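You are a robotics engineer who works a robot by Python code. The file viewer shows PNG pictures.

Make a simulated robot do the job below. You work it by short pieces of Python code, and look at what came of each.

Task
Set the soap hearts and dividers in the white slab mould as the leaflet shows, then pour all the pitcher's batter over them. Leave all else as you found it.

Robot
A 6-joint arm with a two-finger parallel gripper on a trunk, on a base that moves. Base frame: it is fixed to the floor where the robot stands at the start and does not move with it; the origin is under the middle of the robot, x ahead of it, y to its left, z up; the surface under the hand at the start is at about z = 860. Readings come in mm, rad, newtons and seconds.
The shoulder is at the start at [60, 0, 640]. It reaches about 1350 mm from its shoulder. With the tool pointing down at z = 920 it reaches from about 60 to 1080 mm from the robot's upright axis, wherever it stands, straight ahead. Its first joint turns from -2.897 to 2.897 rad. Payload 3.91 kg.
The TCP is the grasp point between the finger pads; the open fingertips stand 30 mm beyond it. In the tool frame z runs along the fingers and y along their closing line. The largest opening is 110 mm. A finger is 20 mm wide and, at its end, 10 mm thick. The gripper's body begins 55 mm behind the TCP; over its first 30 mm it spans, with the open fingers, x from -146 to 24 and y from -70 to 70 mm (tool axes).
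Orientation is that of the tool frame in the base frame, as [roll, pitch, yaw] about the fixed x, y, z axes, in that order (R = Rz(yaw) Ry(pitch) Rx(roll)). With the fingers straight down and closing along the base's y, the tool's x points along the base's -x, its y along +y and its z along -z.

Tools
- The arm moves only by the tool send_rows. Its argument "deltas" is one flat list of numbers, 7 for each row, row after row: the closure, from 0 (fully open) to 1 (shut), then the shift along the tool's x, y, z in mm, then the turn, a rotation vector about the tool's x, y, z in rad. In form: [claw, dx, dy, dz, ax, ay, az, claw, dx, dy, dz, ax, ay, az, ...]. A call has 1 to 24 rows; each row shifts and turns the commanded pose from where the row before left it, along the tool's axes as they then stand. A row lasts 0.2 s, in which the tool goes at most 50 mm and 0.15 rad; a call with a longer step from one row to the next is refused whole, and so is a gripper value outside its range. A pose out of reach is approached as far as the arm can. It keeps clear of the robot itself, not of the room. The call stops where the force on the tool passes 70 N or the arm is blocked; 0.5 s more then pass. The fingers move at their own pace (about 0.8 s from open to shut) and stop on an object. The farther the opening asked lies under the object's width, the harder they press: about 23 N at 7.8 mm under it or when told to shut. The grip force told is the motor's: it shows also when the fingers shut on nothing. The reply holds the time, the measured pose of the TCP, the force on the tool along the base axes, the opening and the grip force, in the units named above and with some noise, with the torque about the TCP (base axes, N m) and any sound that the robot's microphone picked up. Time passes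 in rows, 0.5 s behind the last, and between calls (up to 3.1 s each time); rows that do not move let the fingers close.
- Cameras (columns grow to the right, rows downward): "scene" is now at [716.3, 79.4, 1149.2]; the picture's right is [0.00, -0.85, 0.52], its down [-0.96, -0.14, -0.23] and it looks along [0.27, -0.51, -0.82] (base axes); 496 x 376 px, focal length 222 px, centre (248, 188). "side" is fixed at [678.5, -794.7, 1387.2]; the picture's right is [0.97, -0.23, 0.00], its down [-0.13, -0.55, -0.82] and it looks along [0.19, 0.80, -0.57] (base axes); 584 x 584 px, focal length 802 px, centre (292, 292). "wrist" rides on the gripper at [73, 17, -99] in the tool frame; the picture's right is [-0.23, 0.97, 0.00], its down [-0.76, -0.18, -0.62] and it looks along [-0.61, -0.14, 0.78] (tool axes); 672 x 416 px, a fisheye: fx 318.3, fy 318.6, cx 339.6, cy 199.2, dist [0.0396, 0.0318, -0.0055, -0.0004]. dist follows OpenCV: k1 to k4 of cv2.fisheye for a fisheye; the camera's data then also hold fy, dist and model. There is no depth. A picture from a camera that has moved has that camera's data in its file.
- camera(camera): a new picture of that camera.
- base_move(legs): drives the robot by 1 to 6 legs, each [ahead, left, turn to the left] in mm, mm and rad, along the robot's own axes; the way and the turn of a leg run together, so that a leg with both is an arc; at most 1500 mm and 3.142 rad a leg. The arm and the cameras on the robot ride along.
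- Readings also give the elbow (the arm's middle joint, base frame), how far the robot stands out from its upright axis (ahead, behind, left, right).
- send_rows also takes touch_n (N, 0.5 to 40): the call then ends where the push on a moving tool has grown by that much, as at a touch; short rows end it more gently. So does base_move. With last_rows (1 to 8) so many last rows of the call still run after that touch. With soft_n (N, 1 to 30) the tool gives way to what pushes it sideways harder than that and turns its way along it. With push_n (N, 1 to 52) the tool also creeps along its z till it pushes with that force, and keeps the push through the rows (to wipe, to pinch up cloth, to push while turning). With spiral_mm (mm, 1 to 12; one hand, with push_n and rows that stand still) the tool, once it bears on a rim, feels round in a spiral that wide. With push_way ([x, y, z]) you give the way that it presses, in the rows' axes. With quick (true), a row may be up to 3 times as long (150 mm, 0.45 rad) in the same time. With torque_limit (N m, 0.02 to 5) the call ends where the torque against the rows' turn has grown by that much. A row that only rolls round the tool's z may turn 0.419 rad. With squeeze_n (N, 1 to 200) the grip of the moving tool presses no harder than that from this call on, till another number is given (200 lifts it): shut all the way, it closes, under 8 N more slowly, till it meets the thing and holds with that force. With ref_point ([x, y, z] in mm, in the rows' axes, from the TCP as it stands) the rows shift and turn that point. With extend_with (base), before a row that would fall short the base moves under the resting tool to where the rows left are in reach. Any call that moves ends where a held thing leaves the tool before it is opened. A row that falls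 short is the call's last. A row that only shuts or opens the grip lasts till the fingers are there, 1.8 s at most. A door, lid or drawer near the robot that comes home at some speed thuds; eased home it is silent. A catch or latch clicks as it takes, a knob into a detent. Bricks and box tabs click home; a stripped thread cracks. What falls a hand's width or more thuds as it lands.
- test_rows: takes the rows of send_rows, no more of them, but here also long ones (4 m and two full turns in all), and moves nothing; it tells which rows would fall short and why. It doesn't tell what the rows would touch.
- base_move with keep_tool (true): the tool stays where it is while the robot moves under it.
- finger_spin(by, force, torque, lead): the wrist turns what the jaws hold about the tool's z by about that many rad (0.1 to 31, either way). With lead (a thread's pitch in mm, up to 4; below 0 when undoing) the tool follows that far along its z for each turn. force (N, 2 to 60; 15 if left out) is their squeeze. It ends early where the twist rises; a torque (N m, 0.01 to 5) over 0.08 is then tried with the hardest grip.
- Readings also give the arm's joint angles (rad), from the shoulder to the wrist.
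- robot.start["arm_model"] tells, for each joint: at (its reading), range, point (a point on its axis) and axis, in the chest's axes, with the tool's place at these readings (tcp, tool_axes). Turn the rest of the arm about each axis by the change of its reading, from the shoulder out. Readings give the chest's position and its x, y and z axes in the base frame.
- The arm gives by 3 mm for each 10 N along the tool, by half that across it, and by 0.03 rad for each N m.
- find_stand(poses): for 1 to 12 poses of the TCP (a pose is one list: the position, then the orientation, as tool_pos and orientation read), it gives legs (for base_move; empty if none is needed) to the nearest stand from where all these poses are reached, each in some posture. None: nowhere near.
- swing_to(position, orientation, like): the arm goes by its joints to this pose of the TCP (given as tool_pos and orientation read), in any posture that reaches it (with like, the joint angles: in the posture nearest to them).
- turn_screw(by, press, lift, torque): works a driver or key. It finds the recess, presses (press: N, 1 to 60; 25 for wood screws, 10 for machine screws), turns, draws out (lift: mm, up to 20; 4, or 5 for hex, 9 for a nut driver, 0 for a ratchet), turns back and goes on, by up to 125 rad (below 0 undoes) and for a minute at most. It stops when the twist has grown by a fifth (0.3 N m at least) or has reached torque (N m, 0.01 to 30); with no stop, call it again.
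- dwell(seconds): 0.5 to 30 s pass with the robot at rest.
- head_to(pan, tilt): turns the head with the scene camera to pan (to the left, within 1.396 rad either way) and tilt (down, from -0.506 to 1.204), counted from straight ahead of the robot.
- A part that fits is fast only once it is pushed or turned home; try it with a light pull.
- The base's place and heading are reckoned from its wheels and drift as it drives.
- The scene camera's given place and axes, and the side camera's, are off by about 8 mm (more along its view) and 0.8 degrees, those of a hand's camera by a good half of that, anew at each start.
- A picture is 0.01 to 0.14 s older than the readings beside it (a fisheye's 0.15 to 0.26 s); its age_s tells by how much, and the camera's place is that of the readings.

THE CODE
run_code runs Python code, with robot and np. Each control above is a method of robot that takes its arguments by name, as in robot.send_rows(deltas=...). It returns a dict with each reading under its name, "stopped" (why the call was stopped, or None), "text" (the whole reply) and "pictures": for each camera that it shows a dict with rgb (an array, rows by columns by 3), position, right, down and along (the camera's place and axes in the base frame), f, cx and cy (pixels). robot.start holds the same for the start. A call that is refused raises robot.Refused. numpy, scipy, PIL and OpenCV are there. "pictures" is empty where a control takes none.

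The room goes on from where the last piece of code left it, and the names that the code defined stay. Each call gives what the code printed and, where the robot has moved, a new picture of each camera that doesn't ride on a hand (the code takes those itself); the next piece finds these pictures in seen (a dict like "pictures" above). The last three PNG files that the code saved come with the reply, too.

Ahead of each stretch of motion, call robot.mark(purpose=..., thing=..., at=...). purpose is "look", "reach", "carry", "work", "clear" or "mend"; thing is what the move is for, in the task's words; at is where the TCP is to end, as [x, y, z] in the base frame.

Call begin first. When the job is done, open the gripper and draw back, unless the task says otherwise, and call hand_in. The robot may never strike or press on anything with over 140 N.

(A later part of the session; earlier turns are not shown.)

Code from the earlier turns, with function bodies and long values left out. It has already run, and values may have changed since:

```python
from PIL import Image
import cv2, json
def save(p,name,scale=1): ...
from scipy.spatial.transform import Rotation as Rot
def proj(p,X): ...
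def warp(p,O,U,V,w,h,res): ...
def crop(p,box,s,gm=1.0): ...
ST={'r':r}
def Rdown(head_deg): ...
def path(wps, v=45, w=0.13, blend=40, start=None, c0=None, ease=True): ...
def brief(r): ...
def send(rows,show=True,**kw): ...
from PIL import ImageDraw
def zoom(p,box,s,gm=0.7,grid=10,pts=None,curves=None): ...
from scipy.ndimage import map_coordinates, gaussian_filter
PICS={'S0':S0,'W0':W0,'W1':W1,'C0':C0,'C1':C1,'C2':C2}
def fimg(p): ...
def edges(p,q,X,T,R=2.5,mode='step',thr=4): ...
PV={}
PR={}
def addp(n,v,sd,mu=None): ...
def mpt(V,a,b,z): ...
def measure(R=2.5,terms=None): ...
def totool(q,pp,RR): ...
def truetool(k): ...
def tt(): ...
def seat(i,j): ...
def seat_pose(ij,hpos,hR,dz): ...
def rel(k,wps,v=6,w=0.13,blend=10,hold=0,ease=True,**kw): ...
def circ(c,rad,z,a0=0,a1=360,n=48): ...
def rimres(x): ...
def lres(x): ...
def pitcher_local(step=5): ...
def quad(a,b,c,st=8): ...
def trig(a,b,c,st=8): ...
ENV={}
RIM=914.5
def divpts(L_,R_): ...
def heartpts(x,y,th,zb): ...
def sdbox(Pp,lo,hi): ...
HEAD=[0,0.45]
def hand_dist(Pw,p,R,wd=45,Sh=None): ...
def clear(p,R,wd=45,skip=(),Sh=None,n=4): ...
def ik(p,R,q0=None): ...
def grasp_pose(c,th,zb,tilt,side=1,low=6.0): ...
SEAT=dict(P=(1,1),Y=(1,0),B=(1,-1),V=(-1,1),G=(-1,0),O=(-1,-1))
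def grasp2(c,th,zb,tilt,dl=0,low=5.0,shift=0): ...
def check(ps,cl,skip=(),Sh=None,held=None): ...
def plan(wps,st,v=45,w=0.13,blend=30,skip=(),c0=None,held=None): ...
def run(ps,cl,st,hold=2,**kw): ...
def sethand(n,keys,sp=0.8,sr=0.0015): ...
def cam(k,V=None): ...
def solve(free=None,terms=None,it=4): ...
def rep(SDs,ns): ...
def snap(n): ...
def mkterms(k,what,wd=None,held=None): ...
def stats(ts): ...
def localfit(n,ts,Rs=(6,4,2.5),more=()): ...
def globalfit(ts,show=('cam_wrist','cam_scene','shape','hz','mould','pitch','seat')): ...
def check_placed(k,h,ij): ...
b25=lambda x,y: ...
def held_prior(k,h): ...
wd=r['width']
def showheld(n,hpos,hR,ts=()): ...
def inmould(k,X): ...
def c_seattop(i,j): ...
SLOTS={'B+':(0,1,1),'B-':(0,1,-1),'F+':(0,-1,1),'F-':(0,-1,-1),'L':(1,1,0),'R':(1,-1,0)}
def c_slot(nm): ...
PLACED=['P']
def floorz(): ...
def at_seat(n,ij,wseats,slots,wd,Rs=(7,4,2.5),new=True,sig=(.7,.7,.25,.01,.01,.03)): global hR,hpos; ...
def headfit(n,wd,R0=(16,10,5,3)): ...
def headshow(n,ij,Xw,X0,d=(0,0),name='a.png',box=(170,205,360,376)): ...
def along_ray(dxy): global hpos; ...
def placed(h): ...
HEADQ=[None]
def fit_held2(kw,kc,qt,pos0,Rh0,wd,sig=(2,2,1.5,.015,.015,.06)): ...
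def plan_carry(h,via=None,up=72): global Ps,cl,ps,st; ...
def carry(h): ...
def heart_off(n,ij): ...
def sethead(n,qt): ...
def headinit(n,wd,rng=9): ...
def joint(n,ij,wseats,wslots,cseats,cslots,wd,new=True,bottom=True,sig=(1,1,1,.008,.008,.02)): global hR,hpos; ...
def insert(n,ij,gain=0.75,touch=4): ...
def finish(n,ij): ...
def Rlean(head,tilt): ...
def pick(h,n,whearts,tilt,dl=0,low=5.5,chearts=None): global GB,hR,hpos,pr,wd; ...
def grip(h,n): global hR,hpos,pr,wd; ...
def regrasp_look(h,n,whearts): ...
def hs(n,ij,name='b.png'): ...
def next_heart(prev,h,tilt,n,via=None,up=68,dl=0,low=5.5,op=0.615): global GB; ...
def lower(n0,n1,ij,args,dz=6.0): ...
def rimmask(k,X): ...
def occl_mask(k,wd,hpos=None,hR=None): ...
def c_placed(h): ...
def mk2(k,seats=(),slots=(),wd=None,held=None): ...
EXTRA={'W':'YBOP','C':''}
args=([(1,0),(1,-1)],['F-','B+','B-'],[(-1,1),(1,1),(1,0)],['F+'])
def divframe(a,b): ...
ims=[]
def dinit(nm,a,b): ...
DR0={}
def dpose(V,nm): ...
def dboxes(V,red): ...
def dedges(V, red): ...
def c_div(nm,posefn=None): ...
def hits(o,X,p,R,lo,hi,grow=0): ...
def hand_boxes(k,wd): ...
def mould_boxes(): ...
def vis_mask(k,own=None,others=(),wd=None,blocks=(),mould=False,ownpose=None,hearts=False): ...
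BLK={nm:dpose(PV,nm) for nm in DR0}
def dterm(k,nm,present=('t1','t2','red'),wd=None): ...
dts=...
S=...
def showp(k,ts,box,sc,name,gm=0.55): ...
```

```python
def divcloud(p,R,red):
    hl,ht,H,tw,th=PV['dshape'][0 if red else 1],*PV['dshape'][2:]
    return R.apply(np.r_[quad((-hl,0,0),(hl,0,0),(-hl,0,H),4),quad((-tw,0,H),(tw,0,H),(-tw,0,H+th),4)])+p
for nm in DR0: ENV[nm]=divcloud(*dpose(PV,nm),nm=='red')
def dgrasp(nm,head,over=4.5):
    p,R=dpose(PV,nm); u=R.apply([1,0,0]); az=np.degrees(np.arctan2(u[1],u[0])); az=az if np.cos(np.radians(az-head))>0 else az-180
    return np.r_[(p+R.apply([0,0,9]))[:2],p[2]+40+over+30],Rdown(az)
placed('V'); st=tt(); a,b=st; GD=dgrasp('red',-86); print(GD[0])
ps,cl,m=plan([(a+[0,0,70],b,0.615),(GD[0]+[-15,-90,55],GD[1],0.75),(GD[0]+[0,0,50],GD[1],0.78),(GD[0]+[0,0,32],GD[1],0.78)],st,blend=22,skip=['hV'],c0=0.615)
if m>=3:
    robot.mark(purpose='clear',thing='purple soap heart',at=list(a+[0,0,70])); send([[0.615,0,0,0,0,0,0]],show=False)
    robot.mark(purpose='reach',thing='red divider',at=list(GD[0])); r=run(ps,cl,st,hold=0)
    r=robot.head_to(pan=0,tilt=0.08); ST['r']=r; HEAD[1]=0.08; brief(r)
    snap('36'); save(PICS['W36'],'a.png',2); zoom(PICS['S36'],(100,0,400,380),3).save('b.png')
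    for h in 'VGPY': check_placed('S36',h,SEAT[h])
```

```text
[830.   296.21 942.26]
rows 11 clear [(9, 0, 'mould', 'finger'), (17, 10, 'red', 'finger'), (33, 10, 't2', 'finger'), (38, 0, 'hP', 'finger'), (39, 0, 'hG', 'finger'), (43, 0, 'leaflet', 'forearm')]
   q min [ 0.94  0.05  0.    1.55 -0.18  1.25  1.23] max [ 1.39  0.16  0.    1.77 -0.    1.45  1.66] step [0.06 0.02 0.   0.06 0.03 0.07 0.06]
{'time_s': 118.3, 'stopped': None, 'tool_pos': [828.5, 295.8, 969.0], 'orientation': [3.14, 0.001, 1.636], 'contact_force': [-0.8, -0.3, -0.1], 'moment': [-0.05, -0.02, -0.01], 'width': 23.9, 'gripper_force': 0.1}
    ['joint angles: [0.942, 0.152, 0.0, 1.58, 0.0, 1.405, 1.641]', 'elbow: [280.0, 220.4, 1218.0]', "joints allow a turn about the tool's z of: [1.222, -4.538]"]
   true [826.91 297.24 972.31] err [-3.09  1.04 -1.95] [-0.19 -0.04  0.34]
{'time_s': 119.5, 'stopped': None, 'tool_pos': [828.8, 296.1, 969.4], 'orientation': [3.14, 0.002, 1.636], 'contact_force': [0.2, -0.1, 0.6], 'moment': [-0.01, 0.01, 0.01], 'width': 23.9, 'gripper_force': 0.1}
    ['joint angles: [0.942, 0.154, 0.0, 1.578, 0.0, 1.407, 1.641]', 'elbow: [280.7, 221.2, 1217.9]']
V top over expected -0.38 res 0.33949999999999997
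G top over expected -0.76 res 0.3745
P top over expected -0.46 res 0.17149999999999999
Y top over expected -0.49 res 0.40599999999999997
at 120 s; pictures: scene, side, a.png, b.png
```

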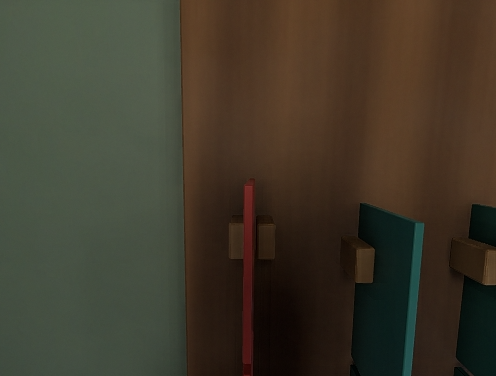

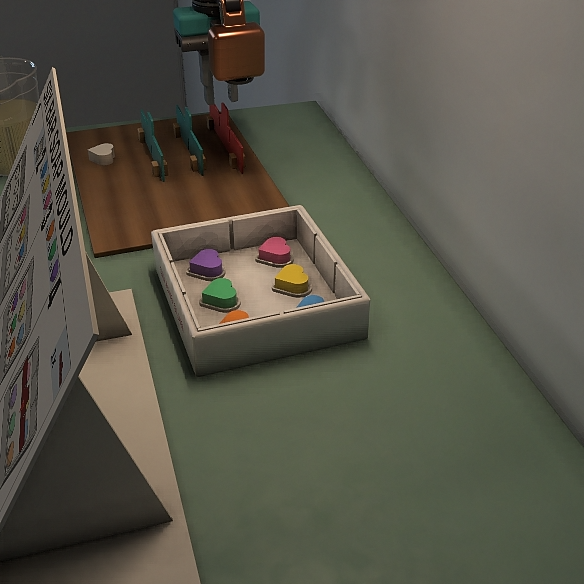

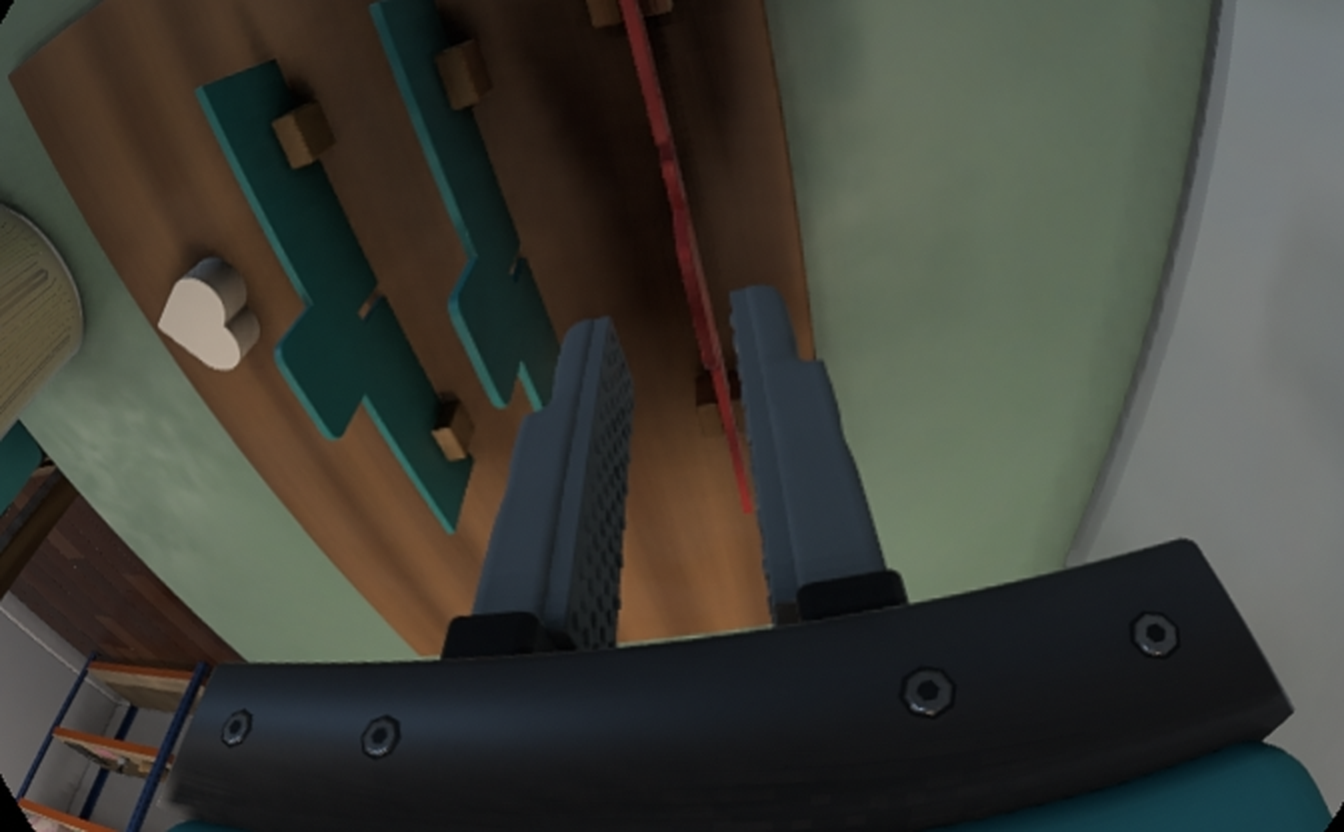

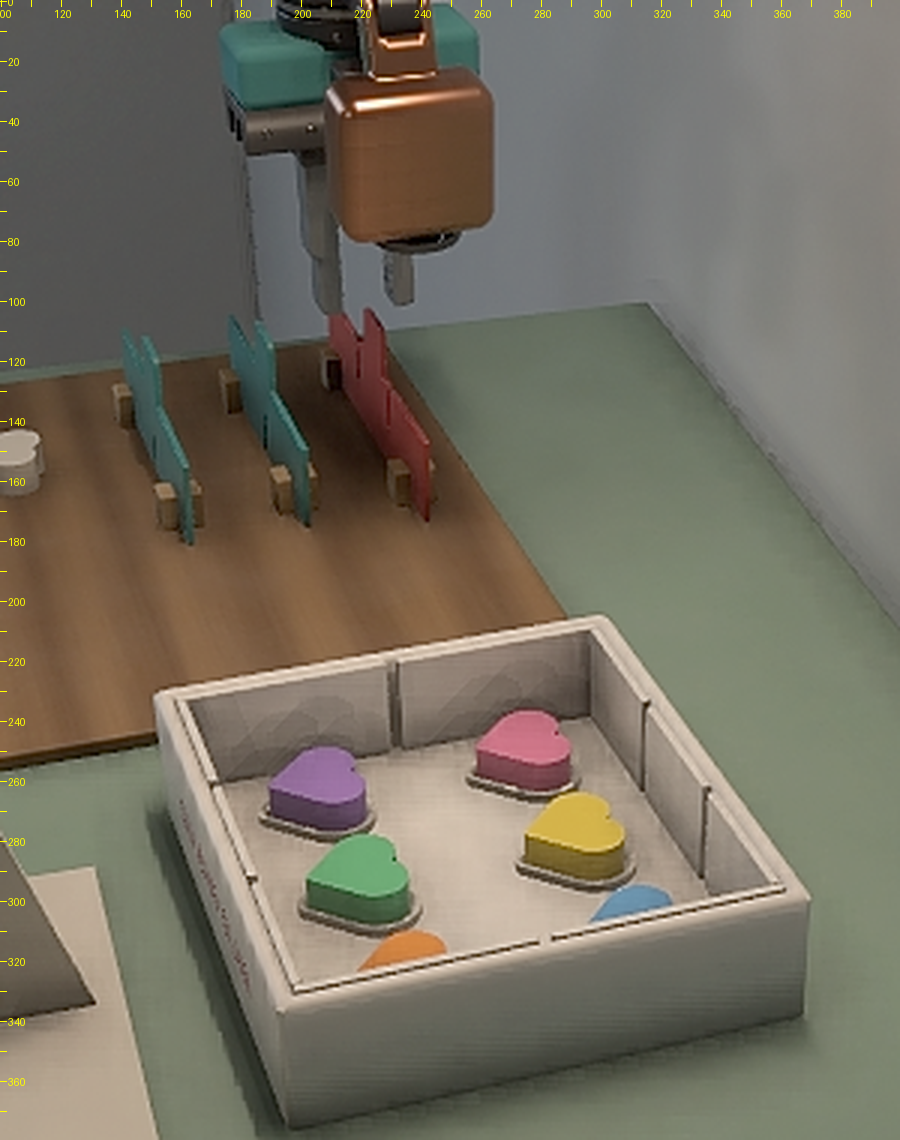

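```python
def div_local(n,nm,present,wd,head=True):
    PR['hand_'+n]=(np.zeros(6),np.array([1.5]*3+[.002]*3)); PR['pic_C'+n]=(np.zeros(6),np.array([2.]*3+[.004]*3))
    oth=[x for x in present if x!=nm]
    t1_=[dterm('W'+n,x,present,wd) for x in oth]+WREF(n,wd); t2_=[dterm('W'+n,nm,present,wd)]
    for R_ in (6,4): measure(R_,t1_); solve(free=['hand_'+n],terms=t1_,it=3)
    keep=PV['D'+nm].copy(); PR['D'+nm]=(keep,np.array([.5,.5,.3,.02,.001,.004]))
    for R_ in (3,2): measure(R_,t1_+t2_); S=solve(free=['hand_'+n,'D'+nm],terms=t1_+t2_,it=3)
    stats(t1_+t2_); rep(S,['hand_'+n]); print('divider moved',(PV['D'+nm]-keep)*[1,1,1,57.3,57.3,57.3]); return t1_+t2_
WREF=lambda n,wd:[dict(t,mask=vis_mask('W'+n,None,[],wd)) for t in mkterms('W'+n,'W')]
ts=div_local('36','red',['t1','t2','red'],23.9); showp('W36',ts,(60,0,420,280),3.5,'a.png')
GD=dgrasp('red',-86); a,b=truetool('W36'); print(GD[0]-a,np.degrees((GD[1]*b.inv()).as_rotvec()))
```

```text
[('W36', 't1', 95, 0.14), ('W36', 't2', 55, 0.21), ('W36', 'hW', 44, 0.08), ('W36', 'red', 65, 0.18)]
hand_36 [ 0.15 -0.21 -0.67  0.03  0.07  0.02] +- [0.2  0.36 0.32 0.09 0.07 0.06]
divider moved [-0.38 -0.13  0.04  0.77  0.    0.07]
[  2.43  -1.35 -29.77] [ 0.18 -0.07 -0.3 ]
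at 120 s; pictures: a.png
```

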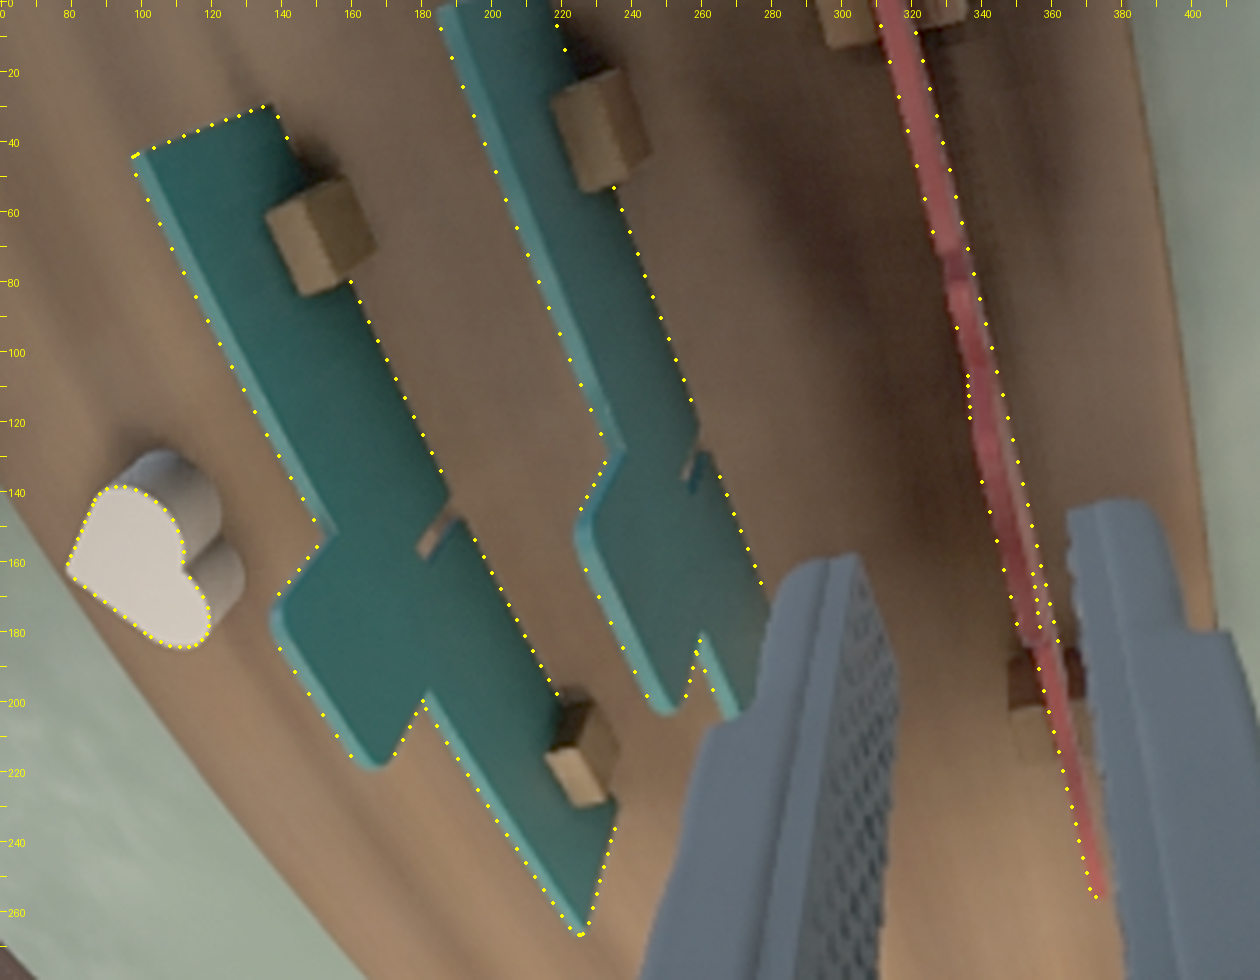

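```python
def div_down(n,m,nm,present,head):
    GD=dgrasp(nm,head); r=rel('W'+n,[(GD[0]+[0,0,20],GD[1],0.8),(GD[0],GD[1],0.86)],v=13,blend=5,hold=2)
    snap(m); ts=div_local(m,nm,present,r['width']); GD=dgrasp(nm,head); a,b=truetool('W'+m); e=b.inv().apply(a-GD[0]); er=np.degrees((GD[1].inv()*b).as_rotvec()); print('tool-frame err',e,er); return e,er,ts
e,er,ts=div_down('36','37','red',['t1','t2','red'],-86); showp('W37',ts,(60,0,460,300),3,'a.png')
```

```text
{'time_s': 120.8, 'stopped': None, 'tool_pos': [831.4, 293.0, 939.3], 'orientation': [3.141, -0.002, 1.631], 'contact_force': [-0.3, 0.3, 0.0], 'moment': [0.0, -0.01, -0.01], 'width': 14.8, 'gripper_force': 0.1}
    ['mean force: [0.1, 0.33, -0.21]', 'joint angles: [0.948, 0.162, 0.0, 1.62, 0.002, 1.354, 1.644]', 'elbow: [286.8, 219.1, 1214.7]', "joints allow a turn about the tool's z of: [1.222, -4.538]"]
[('W37', 't1', 82, 1.07), ('W37', 't2', 41, 0.33), ('W37', 'hW', 18, 0.35), ('W37', 'red', 42, 0.14)]
hand_37 [ 1.15  1.2   1.41 -0.04 -0.26  0.01] +- [0.24 0.28 0.37 0.1  0.1  0.06]
divider moved [ 0.08 -0.12  0.01 -0.06 -0.    0.12]
tool-frame err [-0.61  0.75 -2.14] [-0.17 -0.08  0.16]
at 121 s; pictures: scene, side, a.png
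```

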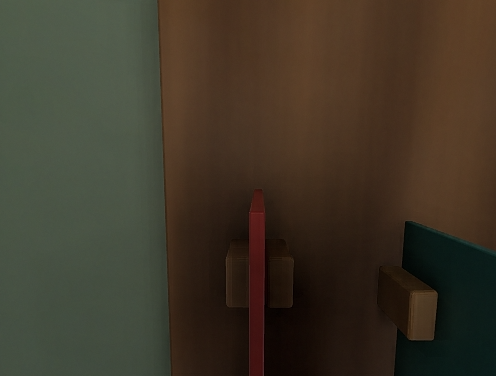

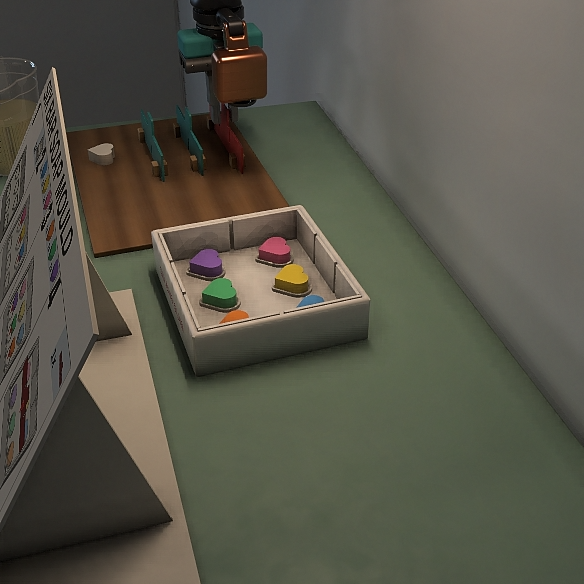

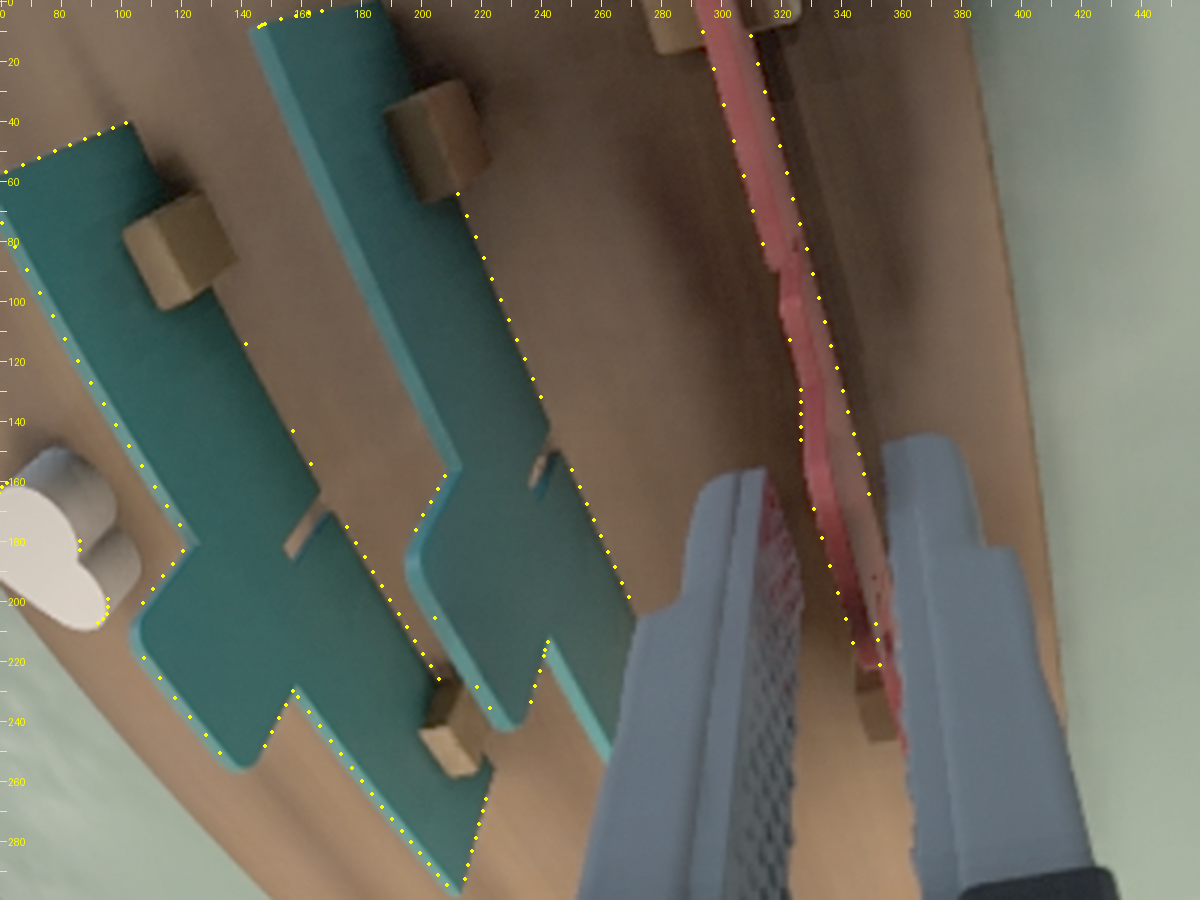

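```python
_edges=edges
def edges(p,q,X,T,R=2.5,mode='step',thr=4):
    if mode!='chroma': return _edges(p,q,X,T,R,mode,thr)
    if '_c' not in p:
        im=fimg(p); ch=im/(im.sum(-1,keepdims=True)+25)*500; p['_c']={'_f':ch,'rgb':None}
    return _edges(p['_c'],q,X,T,R,'step',thr)
def div_local(n,nm,present,wd):
    PV['hand_'+n][:]=0; PV['pic_W'+n][:]=0; PR['hand_'+n]=(np.zeros(6),np.array([1.5]*3+[.002]*3)); PR['pic_C'+n]=(np.zeros(6),np.array([2.]*3+[.004]*3))
    oth=[x for x in present if x!=nm]
    t1_=[dterm('W'+n,x,present,wd) for x in oth]; t2_=[dterm('W'+n,nm,present,wd)]; tr=WREF(n,wd)
    for t in t1_+t2_: t['mode']='chroma'
    for R_ in (7,5): measure(R_,t1_+tr+t2_); solve(free=['hand_'+n],terms=t1_+tr+t2_,it=3)
    keep=PV['D'+nm].copy(); PR['D'+nm]=(keep,np.array([.4,.4,.2,.01,.001,.003]))
    for t in t1_+t2_: t['mode']='step'
    for R_ in (2,1.5): measure(R_,t1_+t2_+tr); S=solve(free=['hand_'+n,'D'+nm],terms=t1_+t2_+tr,it=3)
    stats(t1_+t2_+tr); rep(S,['hand_'+n]); print('divider moved',(PV['D'+nm]-keep)*[1,1,1,57.3,57.3,57.3]); return t1_+t2_+tr
ts=div_local('37','red',['t1','t2','red'],14.8); showp('W37',ts,(30,0,460,300),3,'a.png')
GD=dgrasp('red',-86); a,b=truetool('W37'); print(b.inv().apply(a-GD[0]),np.degrees((GD[1].inv()*b).as_rotvec()),PV['Dred'][3]*57.3)
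p_,R_=dpose(PV,'red'); print('tab in tool frame',b.inv().apply(R_.apply([[0,0,52],[0,0,0]])+p_-a))
```

```text
[('W37', 't1', 89, 0.15), ('W37', 't2', 65, 0.17), ('W37', 'red', 37, 0.12), ('W37', 'hW', 44, 0.09)]
hand_37 [ 1.48  0.9  -0.76  0.02 -0.03 -0.09] +- [0.16 0.26 0.26 0.08 0.06 0.05]
divider moved [-0.2   0.    0.    0.33 -0.    0.01]
[-0.78  0.7   0.06] [ 0.06 -0.01  0.27] 1.792771024357963
tab in tool frame [[ 0.79  0.66 22.47]
 [ 0.8  -0.91 74.44]]
at 121 s; pictures: a.png
```

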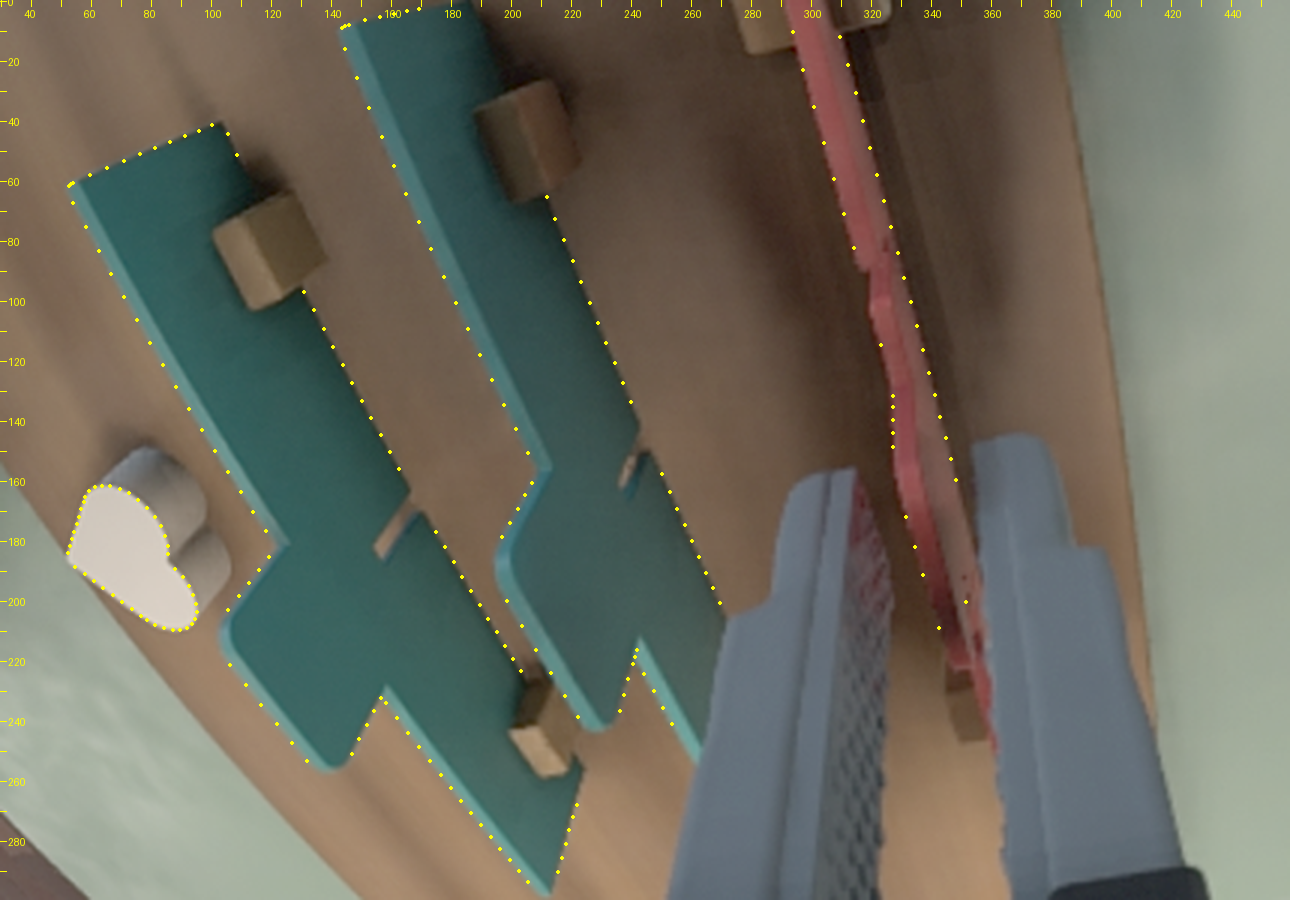

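```python
def head_div(n,nm,present):
    k='C'+n; PV['pic_'+k][:]=0; PR['pic_'+k]=(np.zeros(6),np.array([2.]*3+[.004]*3)); tc=[dterm(k,x,present,None) for x in present]
    for t in tc: t['mode']='chroma'
    for R_ in (9,6,4): measure(R_,tc); solve(free=['pic_'+k],terms=tc,it=3)
    for t in tc: t['mode']='step'
    for R_ in (2.5,2): measure(R_,tc); solve(free=['pic_'+k],terms=tc,it=3)
    stats(tc); HEADQ[0]=totool(cam(k),*truetool('W'+n)); print('head',HEADQ[0]['position']); return tc
tc=head_div('37','red',['t1','t2','red'])
def div_grip(n,m,nm,present):
    global dpos,dR,wd
    a,b=truetool('W'+n); p_,R_=dpose(PV,nm); dpos=b.inv().apply(p_-a); dpos[1]=0; dR=b.inv()*R_
    ex=dR.apply([1,0,0]); ex[1]=0; ex/=np.linalg.norm(ex); ey=np.array([0,np.sign(dR.apply([0,1,0])[1]),0]); dR=Rot.from_matrix(np.c_[ex,ey,np.cross(ex,ey)])
    r=send([[1,0,0,0,0,0,0],[1,0,0,0,0,0,0]],squeeze_n=200); wd=r['width']; snap(m)
    PR['hand_'+m]=(np.zeros(6),np.array([1.5]*3+[.002]*3)); PV['hand_'+m]=PV['hand_'+n].copy()
    tr=[dterm('W'+m,x,present,wd) for x in present if x!=nm]+WREF(m,wd)
    if tr:
        for R_ in (4,2.5): measure(R_,tr); solve(free=['hand_'+m],terms=tr,it=3)
    sethead(m,HEADQ[0]); PR['pic_C'+m]=(PV['pic_C'+m].copy(),np.array([.15]*3+[.001]*3))
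    return div_joint(m,nm,tr,blocks=list(BLK),sig=(.6,.6,.6,.006,.004,.004))
def div_joint(n,nm,refs,blocks=(),mould=False,others=(),sig=(.3,.3,.3,.003,.003,.003),Rs=(4,2.5,2)):
    global dpos,dR
    kw,kc='W'+n,'C'+n; a,b=truetool(kw); P0=b.apply(dpos)+a; R0_=b*dR; addp('dw',np.zeros(6),sig)
    pf=lambda V:(P0+R0_.apply(V['dw'][:3]),R0_*Rot.from_rotvec(V['dw'][3:]))
    th=[dict(pic=k,fn=c_div(nm,pf),deps=['dw'],mode='chroma',sd=0.35 if k==kw else 0.5,mask=vis_mask(k,nm,others,wd,blocks,mould,pf),name='held') for k in (kw,kc)]
    for R_ in Rs:
        measure(R_,th+refs); S=solve(free=['hand_'+n,'pic_'+kw,'pic_'+kc,'dw'],terms=th+refs,it=3)
    stats(refs+th); print('held moved',PV['dw']*[1,1,1,57.3,57.3,57.3],'+-',S['dw']*[1,1,1,57.3,57.3,57.3]); a,b=truetool(kw); p_,R_=pf(PV); dpos=b.inv().apply(p_-a); dR=b.inv()*R_
    print('in hand',dpos,np.degrees((Rot.from_matrix(np.round(dR.as_matrix())).inv()*dR).as_rotvec())); HEADQ[0]=totool(cam(kc),a,b)
    i1=showp(kw,th+refs,(100,0,580,300),1.7,None); i2=showp(kc,th+refs,(120,110,380,376),2.5,None)
    o=Image.new('RGB',(i1.width+i2.width,i2.height)); o.paste(i1,(0,0)); o.paste(i2,(i1.width,0)); o.save('a.png'); return th
th=div_grip('37','38','red',['t1','t2','red'])
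```

```text
[('C37', 't1', 0, None), ('C37', 't2', 10, 0.09), ('C37', 'red', 10, 0.07)]
head [-105.08    5.96  -12.6 ]
{'time_s': 121.8, 'stopped': None, 'tool_pos': [831.6, 293.3, 938.8], 'orientation': [-3.141, -0.002, 1.631], 'contact_force': [1.1, -0.1, -0.1], 'moment': [0.02, 0.02, 0.0], 'width': 1.8, 'gripper_force': 23.2}
    ['mean force: [-0.12, 0.08, 0.13]', 'joint angles: [0.946, 0.162, 0.0, 1.62, 0.002, 1.356, 1.644]', 'elbow: [288.8, 220.2, 1218.7]', "joints allow a turn about the tool's z of: [1.222, -4.538]"]
[('W38', 't1', 90, 0.16), ('W38', 't2', 73, 0.13), ('W38', 'hW', 44, 0.06), ('W38', 'held', 30, 0.22), ('C38', 'held', 9, 0.27)]
held moved [-0.03  0.19  0.13 -0.72 -0.08  0.11] +- [0.43 0.16 0.55 0.16 0.22 0.1 ]
in hand [ 0.78 -0.14 74.22] [-0.75 -0.1   0.12]
at 122 s; pictures: scene, side, a.png
```

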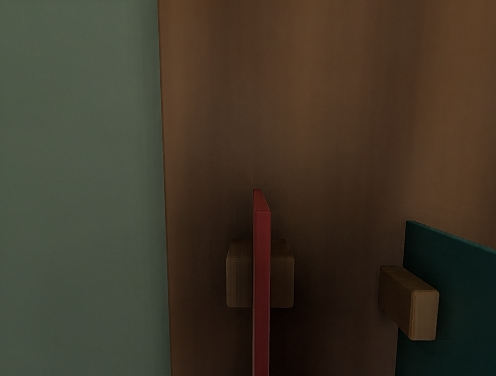

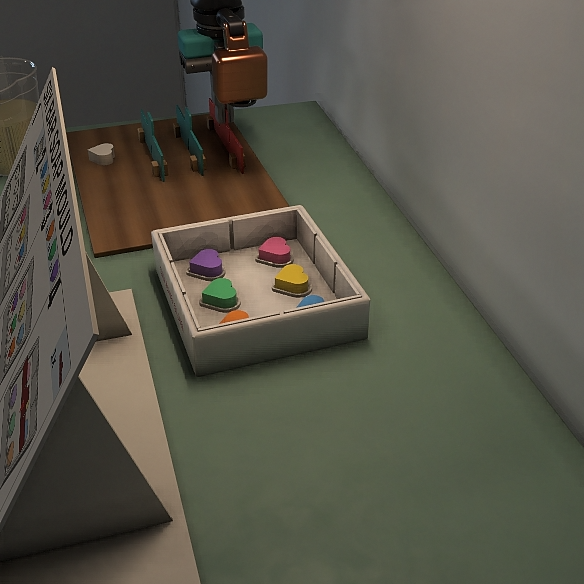

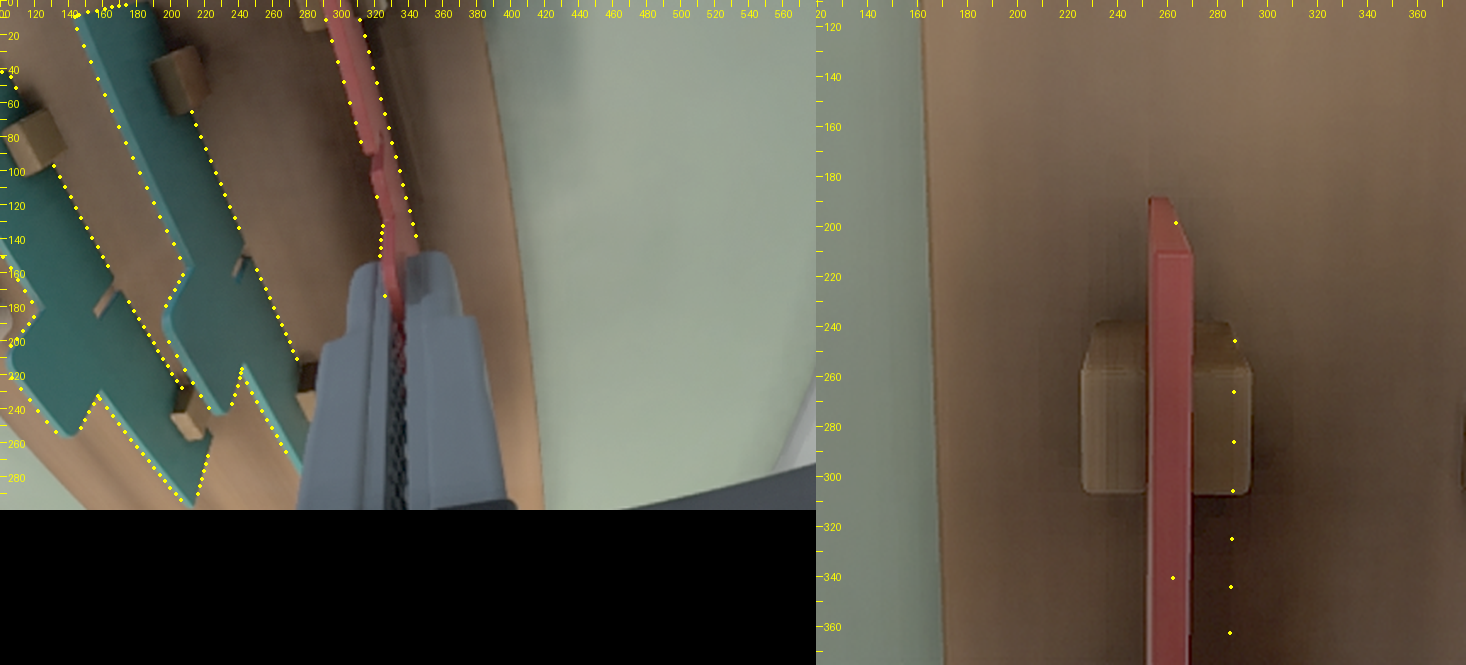

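```python
def coarse(k,ts,rng=5.0,step=0.4):
    p=PICS[k]; im=fimg(p); ch=im/(im.sum(-1,keepdims=True)+25)*500
    gx=np.stack([cv2.Sobel(ch[...,c],cv2.CV_64F,1,0) for c in range(3)],-1); gy=np.stack([cv2.Sobel(ch[...,c],cv2.CV_64F,0,1) for c in range(3)],-1)
    gx=gaussian_filter(np.linalg.norm(gx,axis=-1),1.2); gy=gaussian_filter(np.linalg.norm(gy,axis=-1),1.2); base=PV['pic_'+k].copy(); best=(-1,)
    for du in np.arange(-rng,rng+.01,step):
        PV['pic_'+k]=base+[du,0,0,0,0,0]; q=cam(k); XT=[]
        for t in ts:
            X,T,ok=t['fn'](PV,q); ok=ok&t['mask'](None,X); XT.append((X[ok],T[ok]))
        X=np.concatenate([x for x,_ in XT]); T=np.concatenate([x for _,x in XT])
        for dv in np.arange(-rng,rng+.01,step):
            q2=dict(q); q2['position']=q['position']+q['down']*dv; uv=proj(q2,X); tt_=proj(q2,X+.3*T)-uv; tt_/=np.linalg.norm(tt_,axis=1,keepdims=True)+1e-9
            ok=(uv[:,0]>2)&(uv[:,0]<493)&(uv[:,1]>2)&(uv[:,1]<373)&((X-q2['position'])@q2['along']>5)
            sc=np.minimum(map_coordinates(gx,uv[ok].T[::-1],order=1)*np.abs(tt_[ok,1])+map_coordinates(gy,uv[ok].T[::-1],order=1)*np.abs(tt_[ok,0]),150).mean()-0.15*(du*du+dv*dv)
            if sc>best[0]: best=(sc,du,dv)
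    PV['pic_'+k]=base+[best[1],best[2],0,0,0,0]; print('coarse',np.round(best,1))
def head_div(n,nm,present):
    k='C'+n; PV['pic_'+k]=np.zeros(6); PR['pic_'+k]=(np.zeros(6),np.array([2.5]*3+[.004]*3)); tc=[dterm(k,x,present,None) for x in present]
    coarse(k,tc)
    for t in tc: t['mode']='chroma'
    for R_ in (4,3,2.5): measure(R_,tc); solve(free=['pic_'+k],terms=tc,it=3)
    stats(tc); HEADQ[0]=totool(cam(k),*truetool('W'+n)); print('head',HEADQ[0]['position'],np.degrees(PV['pic_'+k][3:])); return tc
tc=head_div('37','red',['t1','t2','red']); showp('C37',tc,(180,150,496,376),3,'b.png')
dpos=np.array([0.78,0,74.3]); dR=Rot.from_matrix(np.round(dR.as_matrix()))
sethead('38',HEADQ[0]); PR['pic_C38']=(PV['pic_C38'].copy(),np.array([.15]*3+[.001]*3))
tr=[dterm('W38',x,['t1','t2'],wd) for x in ('t1','t2')]+WREF('38',wd)
th=div_joint('38','red',tr,blocks=list(BLK),sig=(.6,.6,.6,.008,.004,.004),Rs=(5,3,2))
```

```text
coarse [140.1   3.4  -1.8]
[('C37', 't1', 0, None), ('C37', 't2', 16, 0.22), ('C37', 'red', 35, 0.42)]
head [-103.17    2.02   -6.81] [ 0.24  0.18 -0.23]
[('W38', 't1', 90, 0.17), ('W38', 't2', 73, 0.14), ('W38', 'hW', 44, 0.06), ('W38', 'held', 29, 0.24), ('C38', 'held', 28, 0.22)]
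held moved [-0.21  0.09  0.29 -0.95 -0.07  0.15] +- [0.25 0.16 0.47 0.12 0.19 0.09]
in hand [ 0.56 -0.08 73.99] [-0.95 -0.07  0.15]
at 122 s; pictures: b.png, a.png
```

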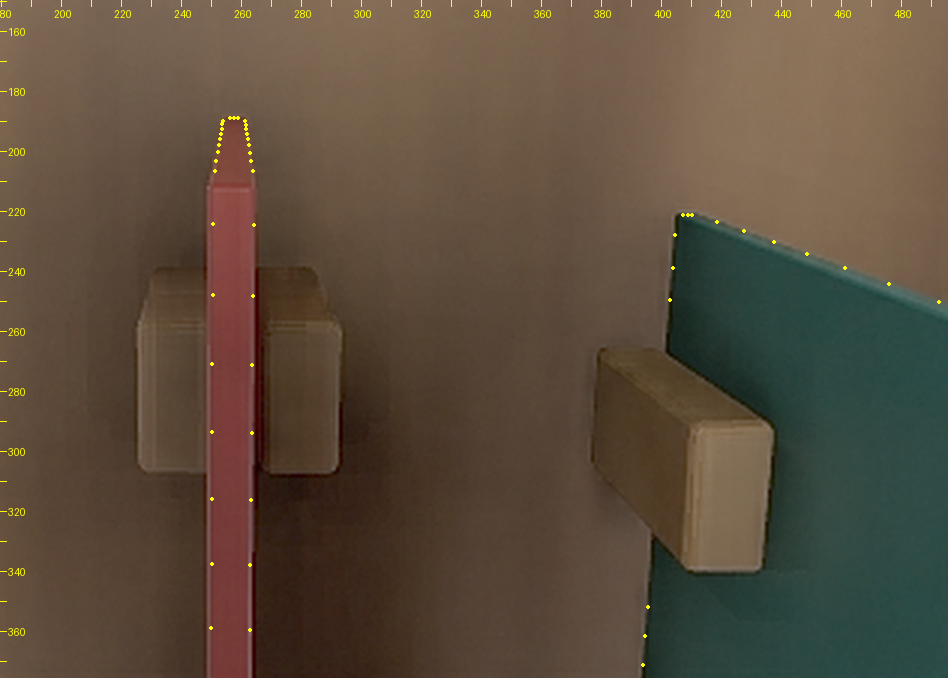

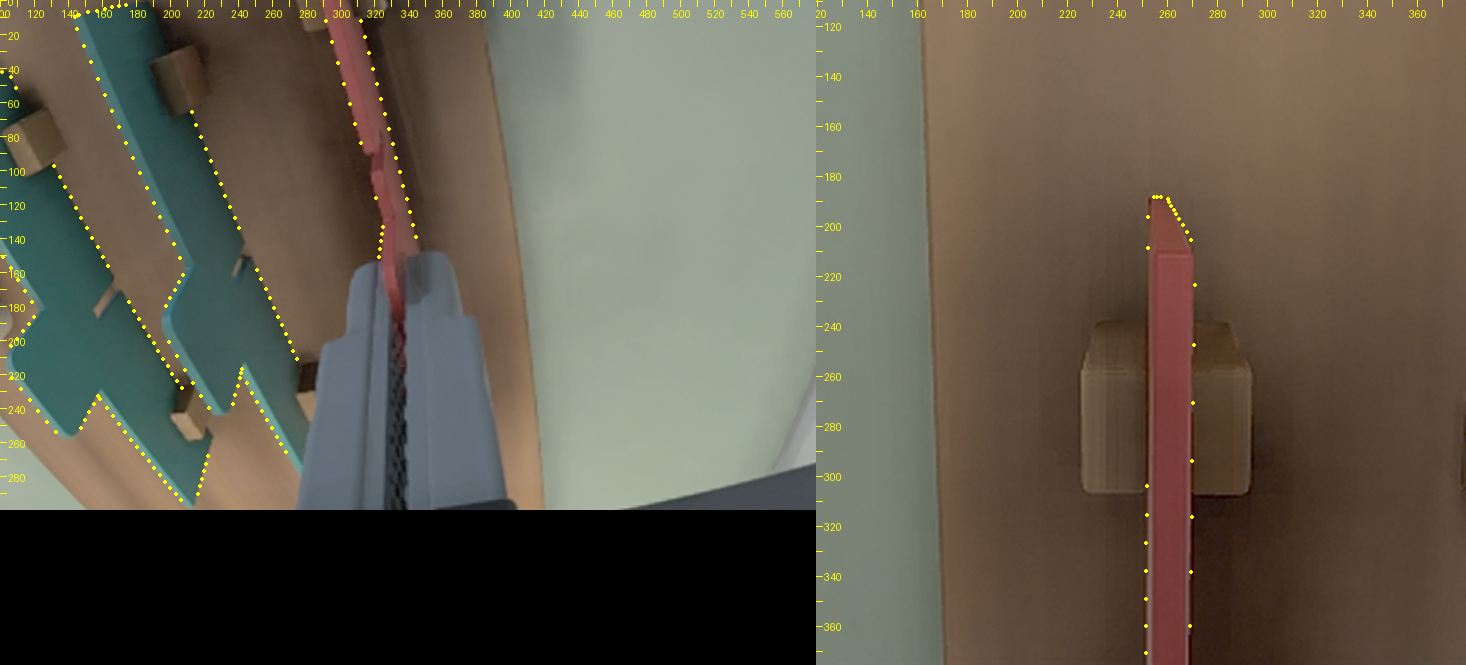

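```python
print(SLOTS,BLK,DR0['red'].as_matrix(),PV['liner'],PV['mould'],EXTRA)
save(PICS['W38'],'a.png',1.5); save(PICS['C38'],'b.png',2); save(PICS['S38'],'c.png',1.5)
```

```text
{'B+': (0, 1, 1), 'B-': (0, 1, -1), 'F+': (0, -1, 1), 'F-': (0, -1, -1), 'L': (1, 1, 0), 'R': (1, -1, 0)} {'t1': (array([721.2 , 289.12, 868.1 ]), Rotation.from_matrix(array([[-0.07, -1.  ,  0.  ],
                            [ 1.  , -0.07,  0.  ],
                            [ 0.  ,  0.  ,  1.  ]]))), 't2': (array([776.38, 293.47, 868.1 ]), Rotation.from_matrix(array([[-0.07, -1.  ,  0.  ],
                            [ 1.  , -0.07,  0.  ],
                            [ 0.  ,  0.  ,  1.  ]]))), 'red': (array([830.58, 296.15, 868.1 ]), Rotation.from_matrix(array([[-0.06, -1.  ,  0.  ],
                            [ 1.  , -0.06,  0.  ],
                            [ 0.  ,  0.  ,  1.  ]])))} [[-0.06 -1.    0.  ]
 [ 1.   -0.06  0.  ]
 [ 0.    0.    1.  ]] [ 81.86  92.96 913.28   2.48  31.49] [787.88 -93.46   0.08] {'W': 'YBOP', 'C': ''}
at 122 s; pictures: a.png, b.png, c.png
```

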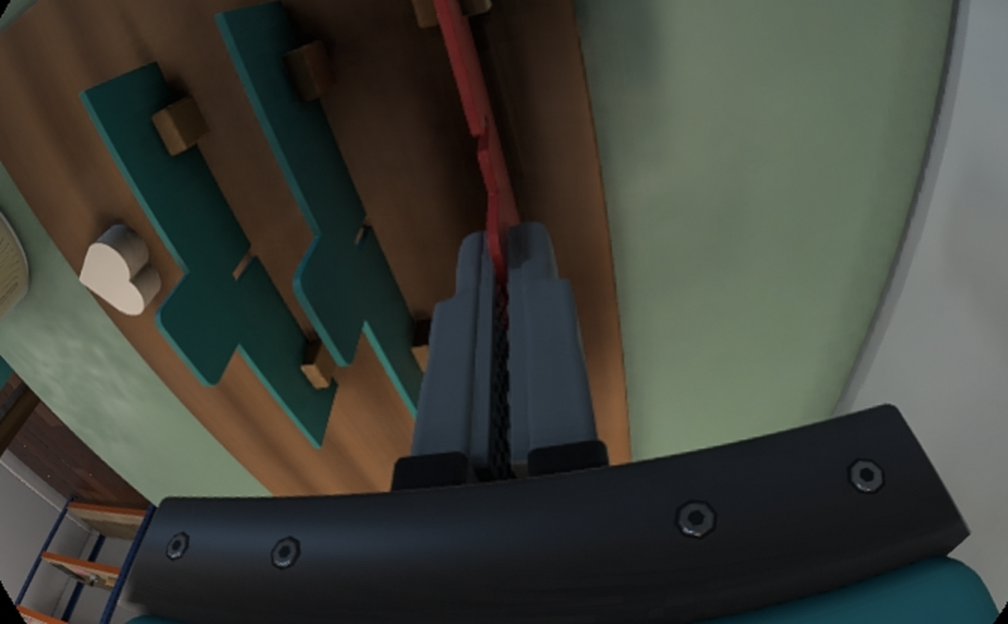

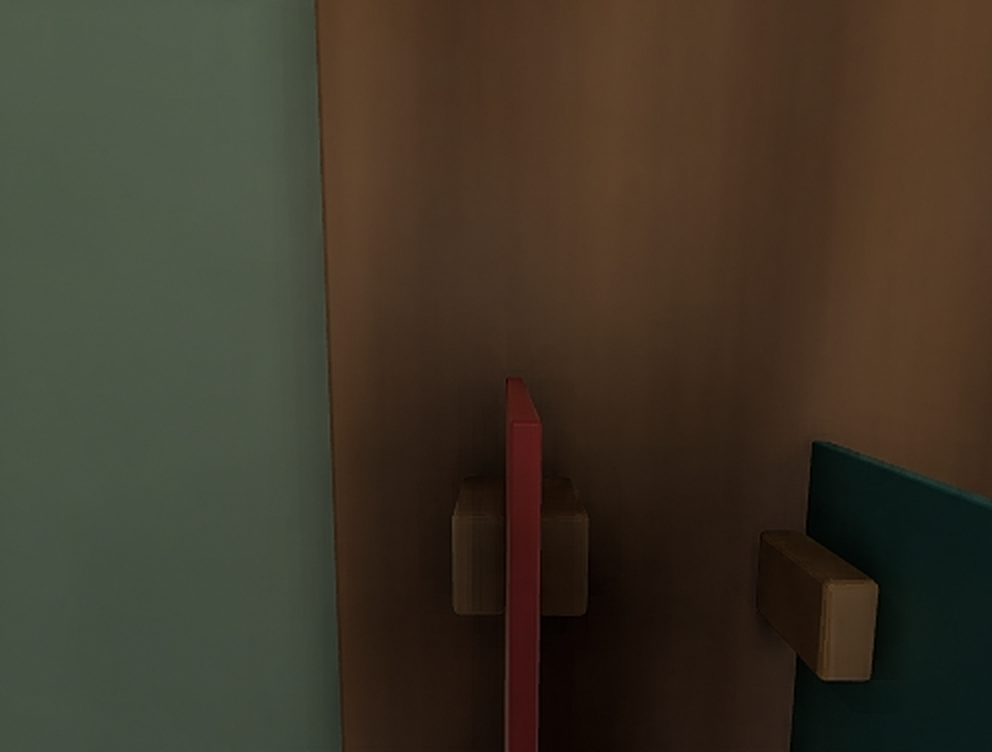

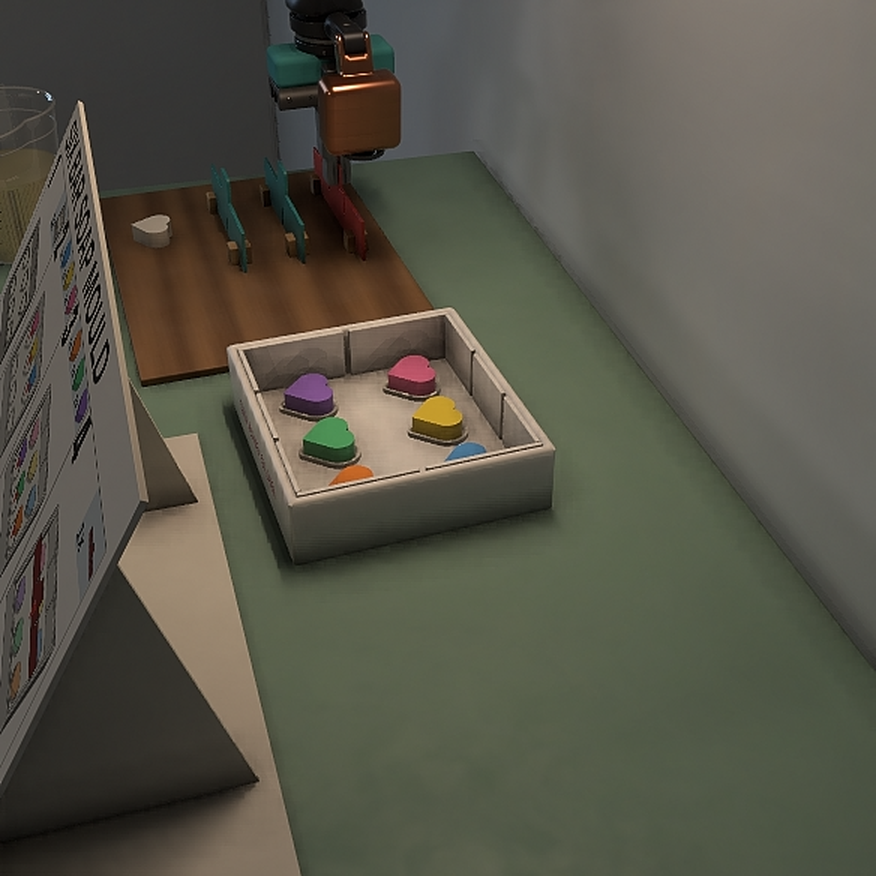

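```python
st=truetool('W38'); Rt=Rdown(np.degrees(PV['mould'][2])-90)
goal=mpt(PV,0,0,RIM+12)-Rt.apply(dpos)
wps=[(st[0]+[0,0,40],st[1],1),(st[0]+[0,-15,70],st[1],1),(goal+[5,45,10],Rt,1),(goal,Rt,1)]
# slow for the first 25 mm out of the holder
p1,c1=path([(st[0]+[0,0,26],st[1],1)],v=13,start=st,ease=False,c0=1)
p2,c2=path(wps,v=42,blend=22,start=p1[-1],c0=1)
ps,cl=p1+p2,c1+c2
check(ps,cl,skip=('red',),held=2)
for p,R in ps: print(np.round(R.apply(dpos)+p,1))
robot.mark(purpose='carry',thing='red divider',at=[float(x) for x in mpt(PV,0,0,floorz())-Rt.apply(dpos)])
r=run(ps,cl,st); snap('39')
save(PICS['W39'],'a.png',1.5); save(PICS['C39'],'b.png',2); crop(PICS['S39'],(120,60,420,400),3).save('c.png')
```

```text
rows 14 clear [(42, 0, 't2', 'finger'), (53, 13, 'leaflet', 'forearm'), (66, 10, 'mould', 'finger'), (75, 0, 't2', 'body'), (81, 0, 't2', 'head'), (84, 13, 'hG', 'finger')]
   q min [ 0.94  0.12  0.    1.49 -0.    1.39  1.06] max [ 1.51  0.18  0.    1.6  -0.    1.48  1.65] step [0.06 0.02 0.   0.03 0.   0.04 0.06]
[830.  296.  880.9]
[830.  296.  893.9]
[830.  291.5 914.1]
[828.4 267.8 936.4]
[824.3 230.2 937.6]
[819.9 191.8 937.5]
[815.6 153.4 937.3]
[811.3 114.9 937.2]
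[806.9  76.5 937. ]
[802.6  38.1 936.9]
[798.3  -0.4 936.7]
[794.  -38.7 936.1]
[789.8 -76.6 930.3]
[787.9 -93.5 926.5]
{'time_s': 125.2, 'stopped': None, 'tool_pos': [787.8, -94.8, 998.1], 'orientation': [3.14, -0.004, 1.65], 'contact_force': [0.0, -0.4, 0.4], 'moment': [0.01, 0.0, -0.04], 'width': 1.8, 'gripper_force': 22.8}
    ['mean force: [0.14, -0.31, 0.25]', 'joint angles: [1.517, 0.183, 0.0, 1.487, 0.003, 1.468, 1.056]', 'elbow: [285.0, 134.7, 1210.4]', "joints allow a turn about the tool's z of: [1.92, -4.014]"]
   true [ 787.75  -94.74 1000.21] err [-0.24 -0.73 -0.28] [ 0.08  0.15 -0.05]
at 125 s; pictures: scene, side, a.png, b.png, c.png
```

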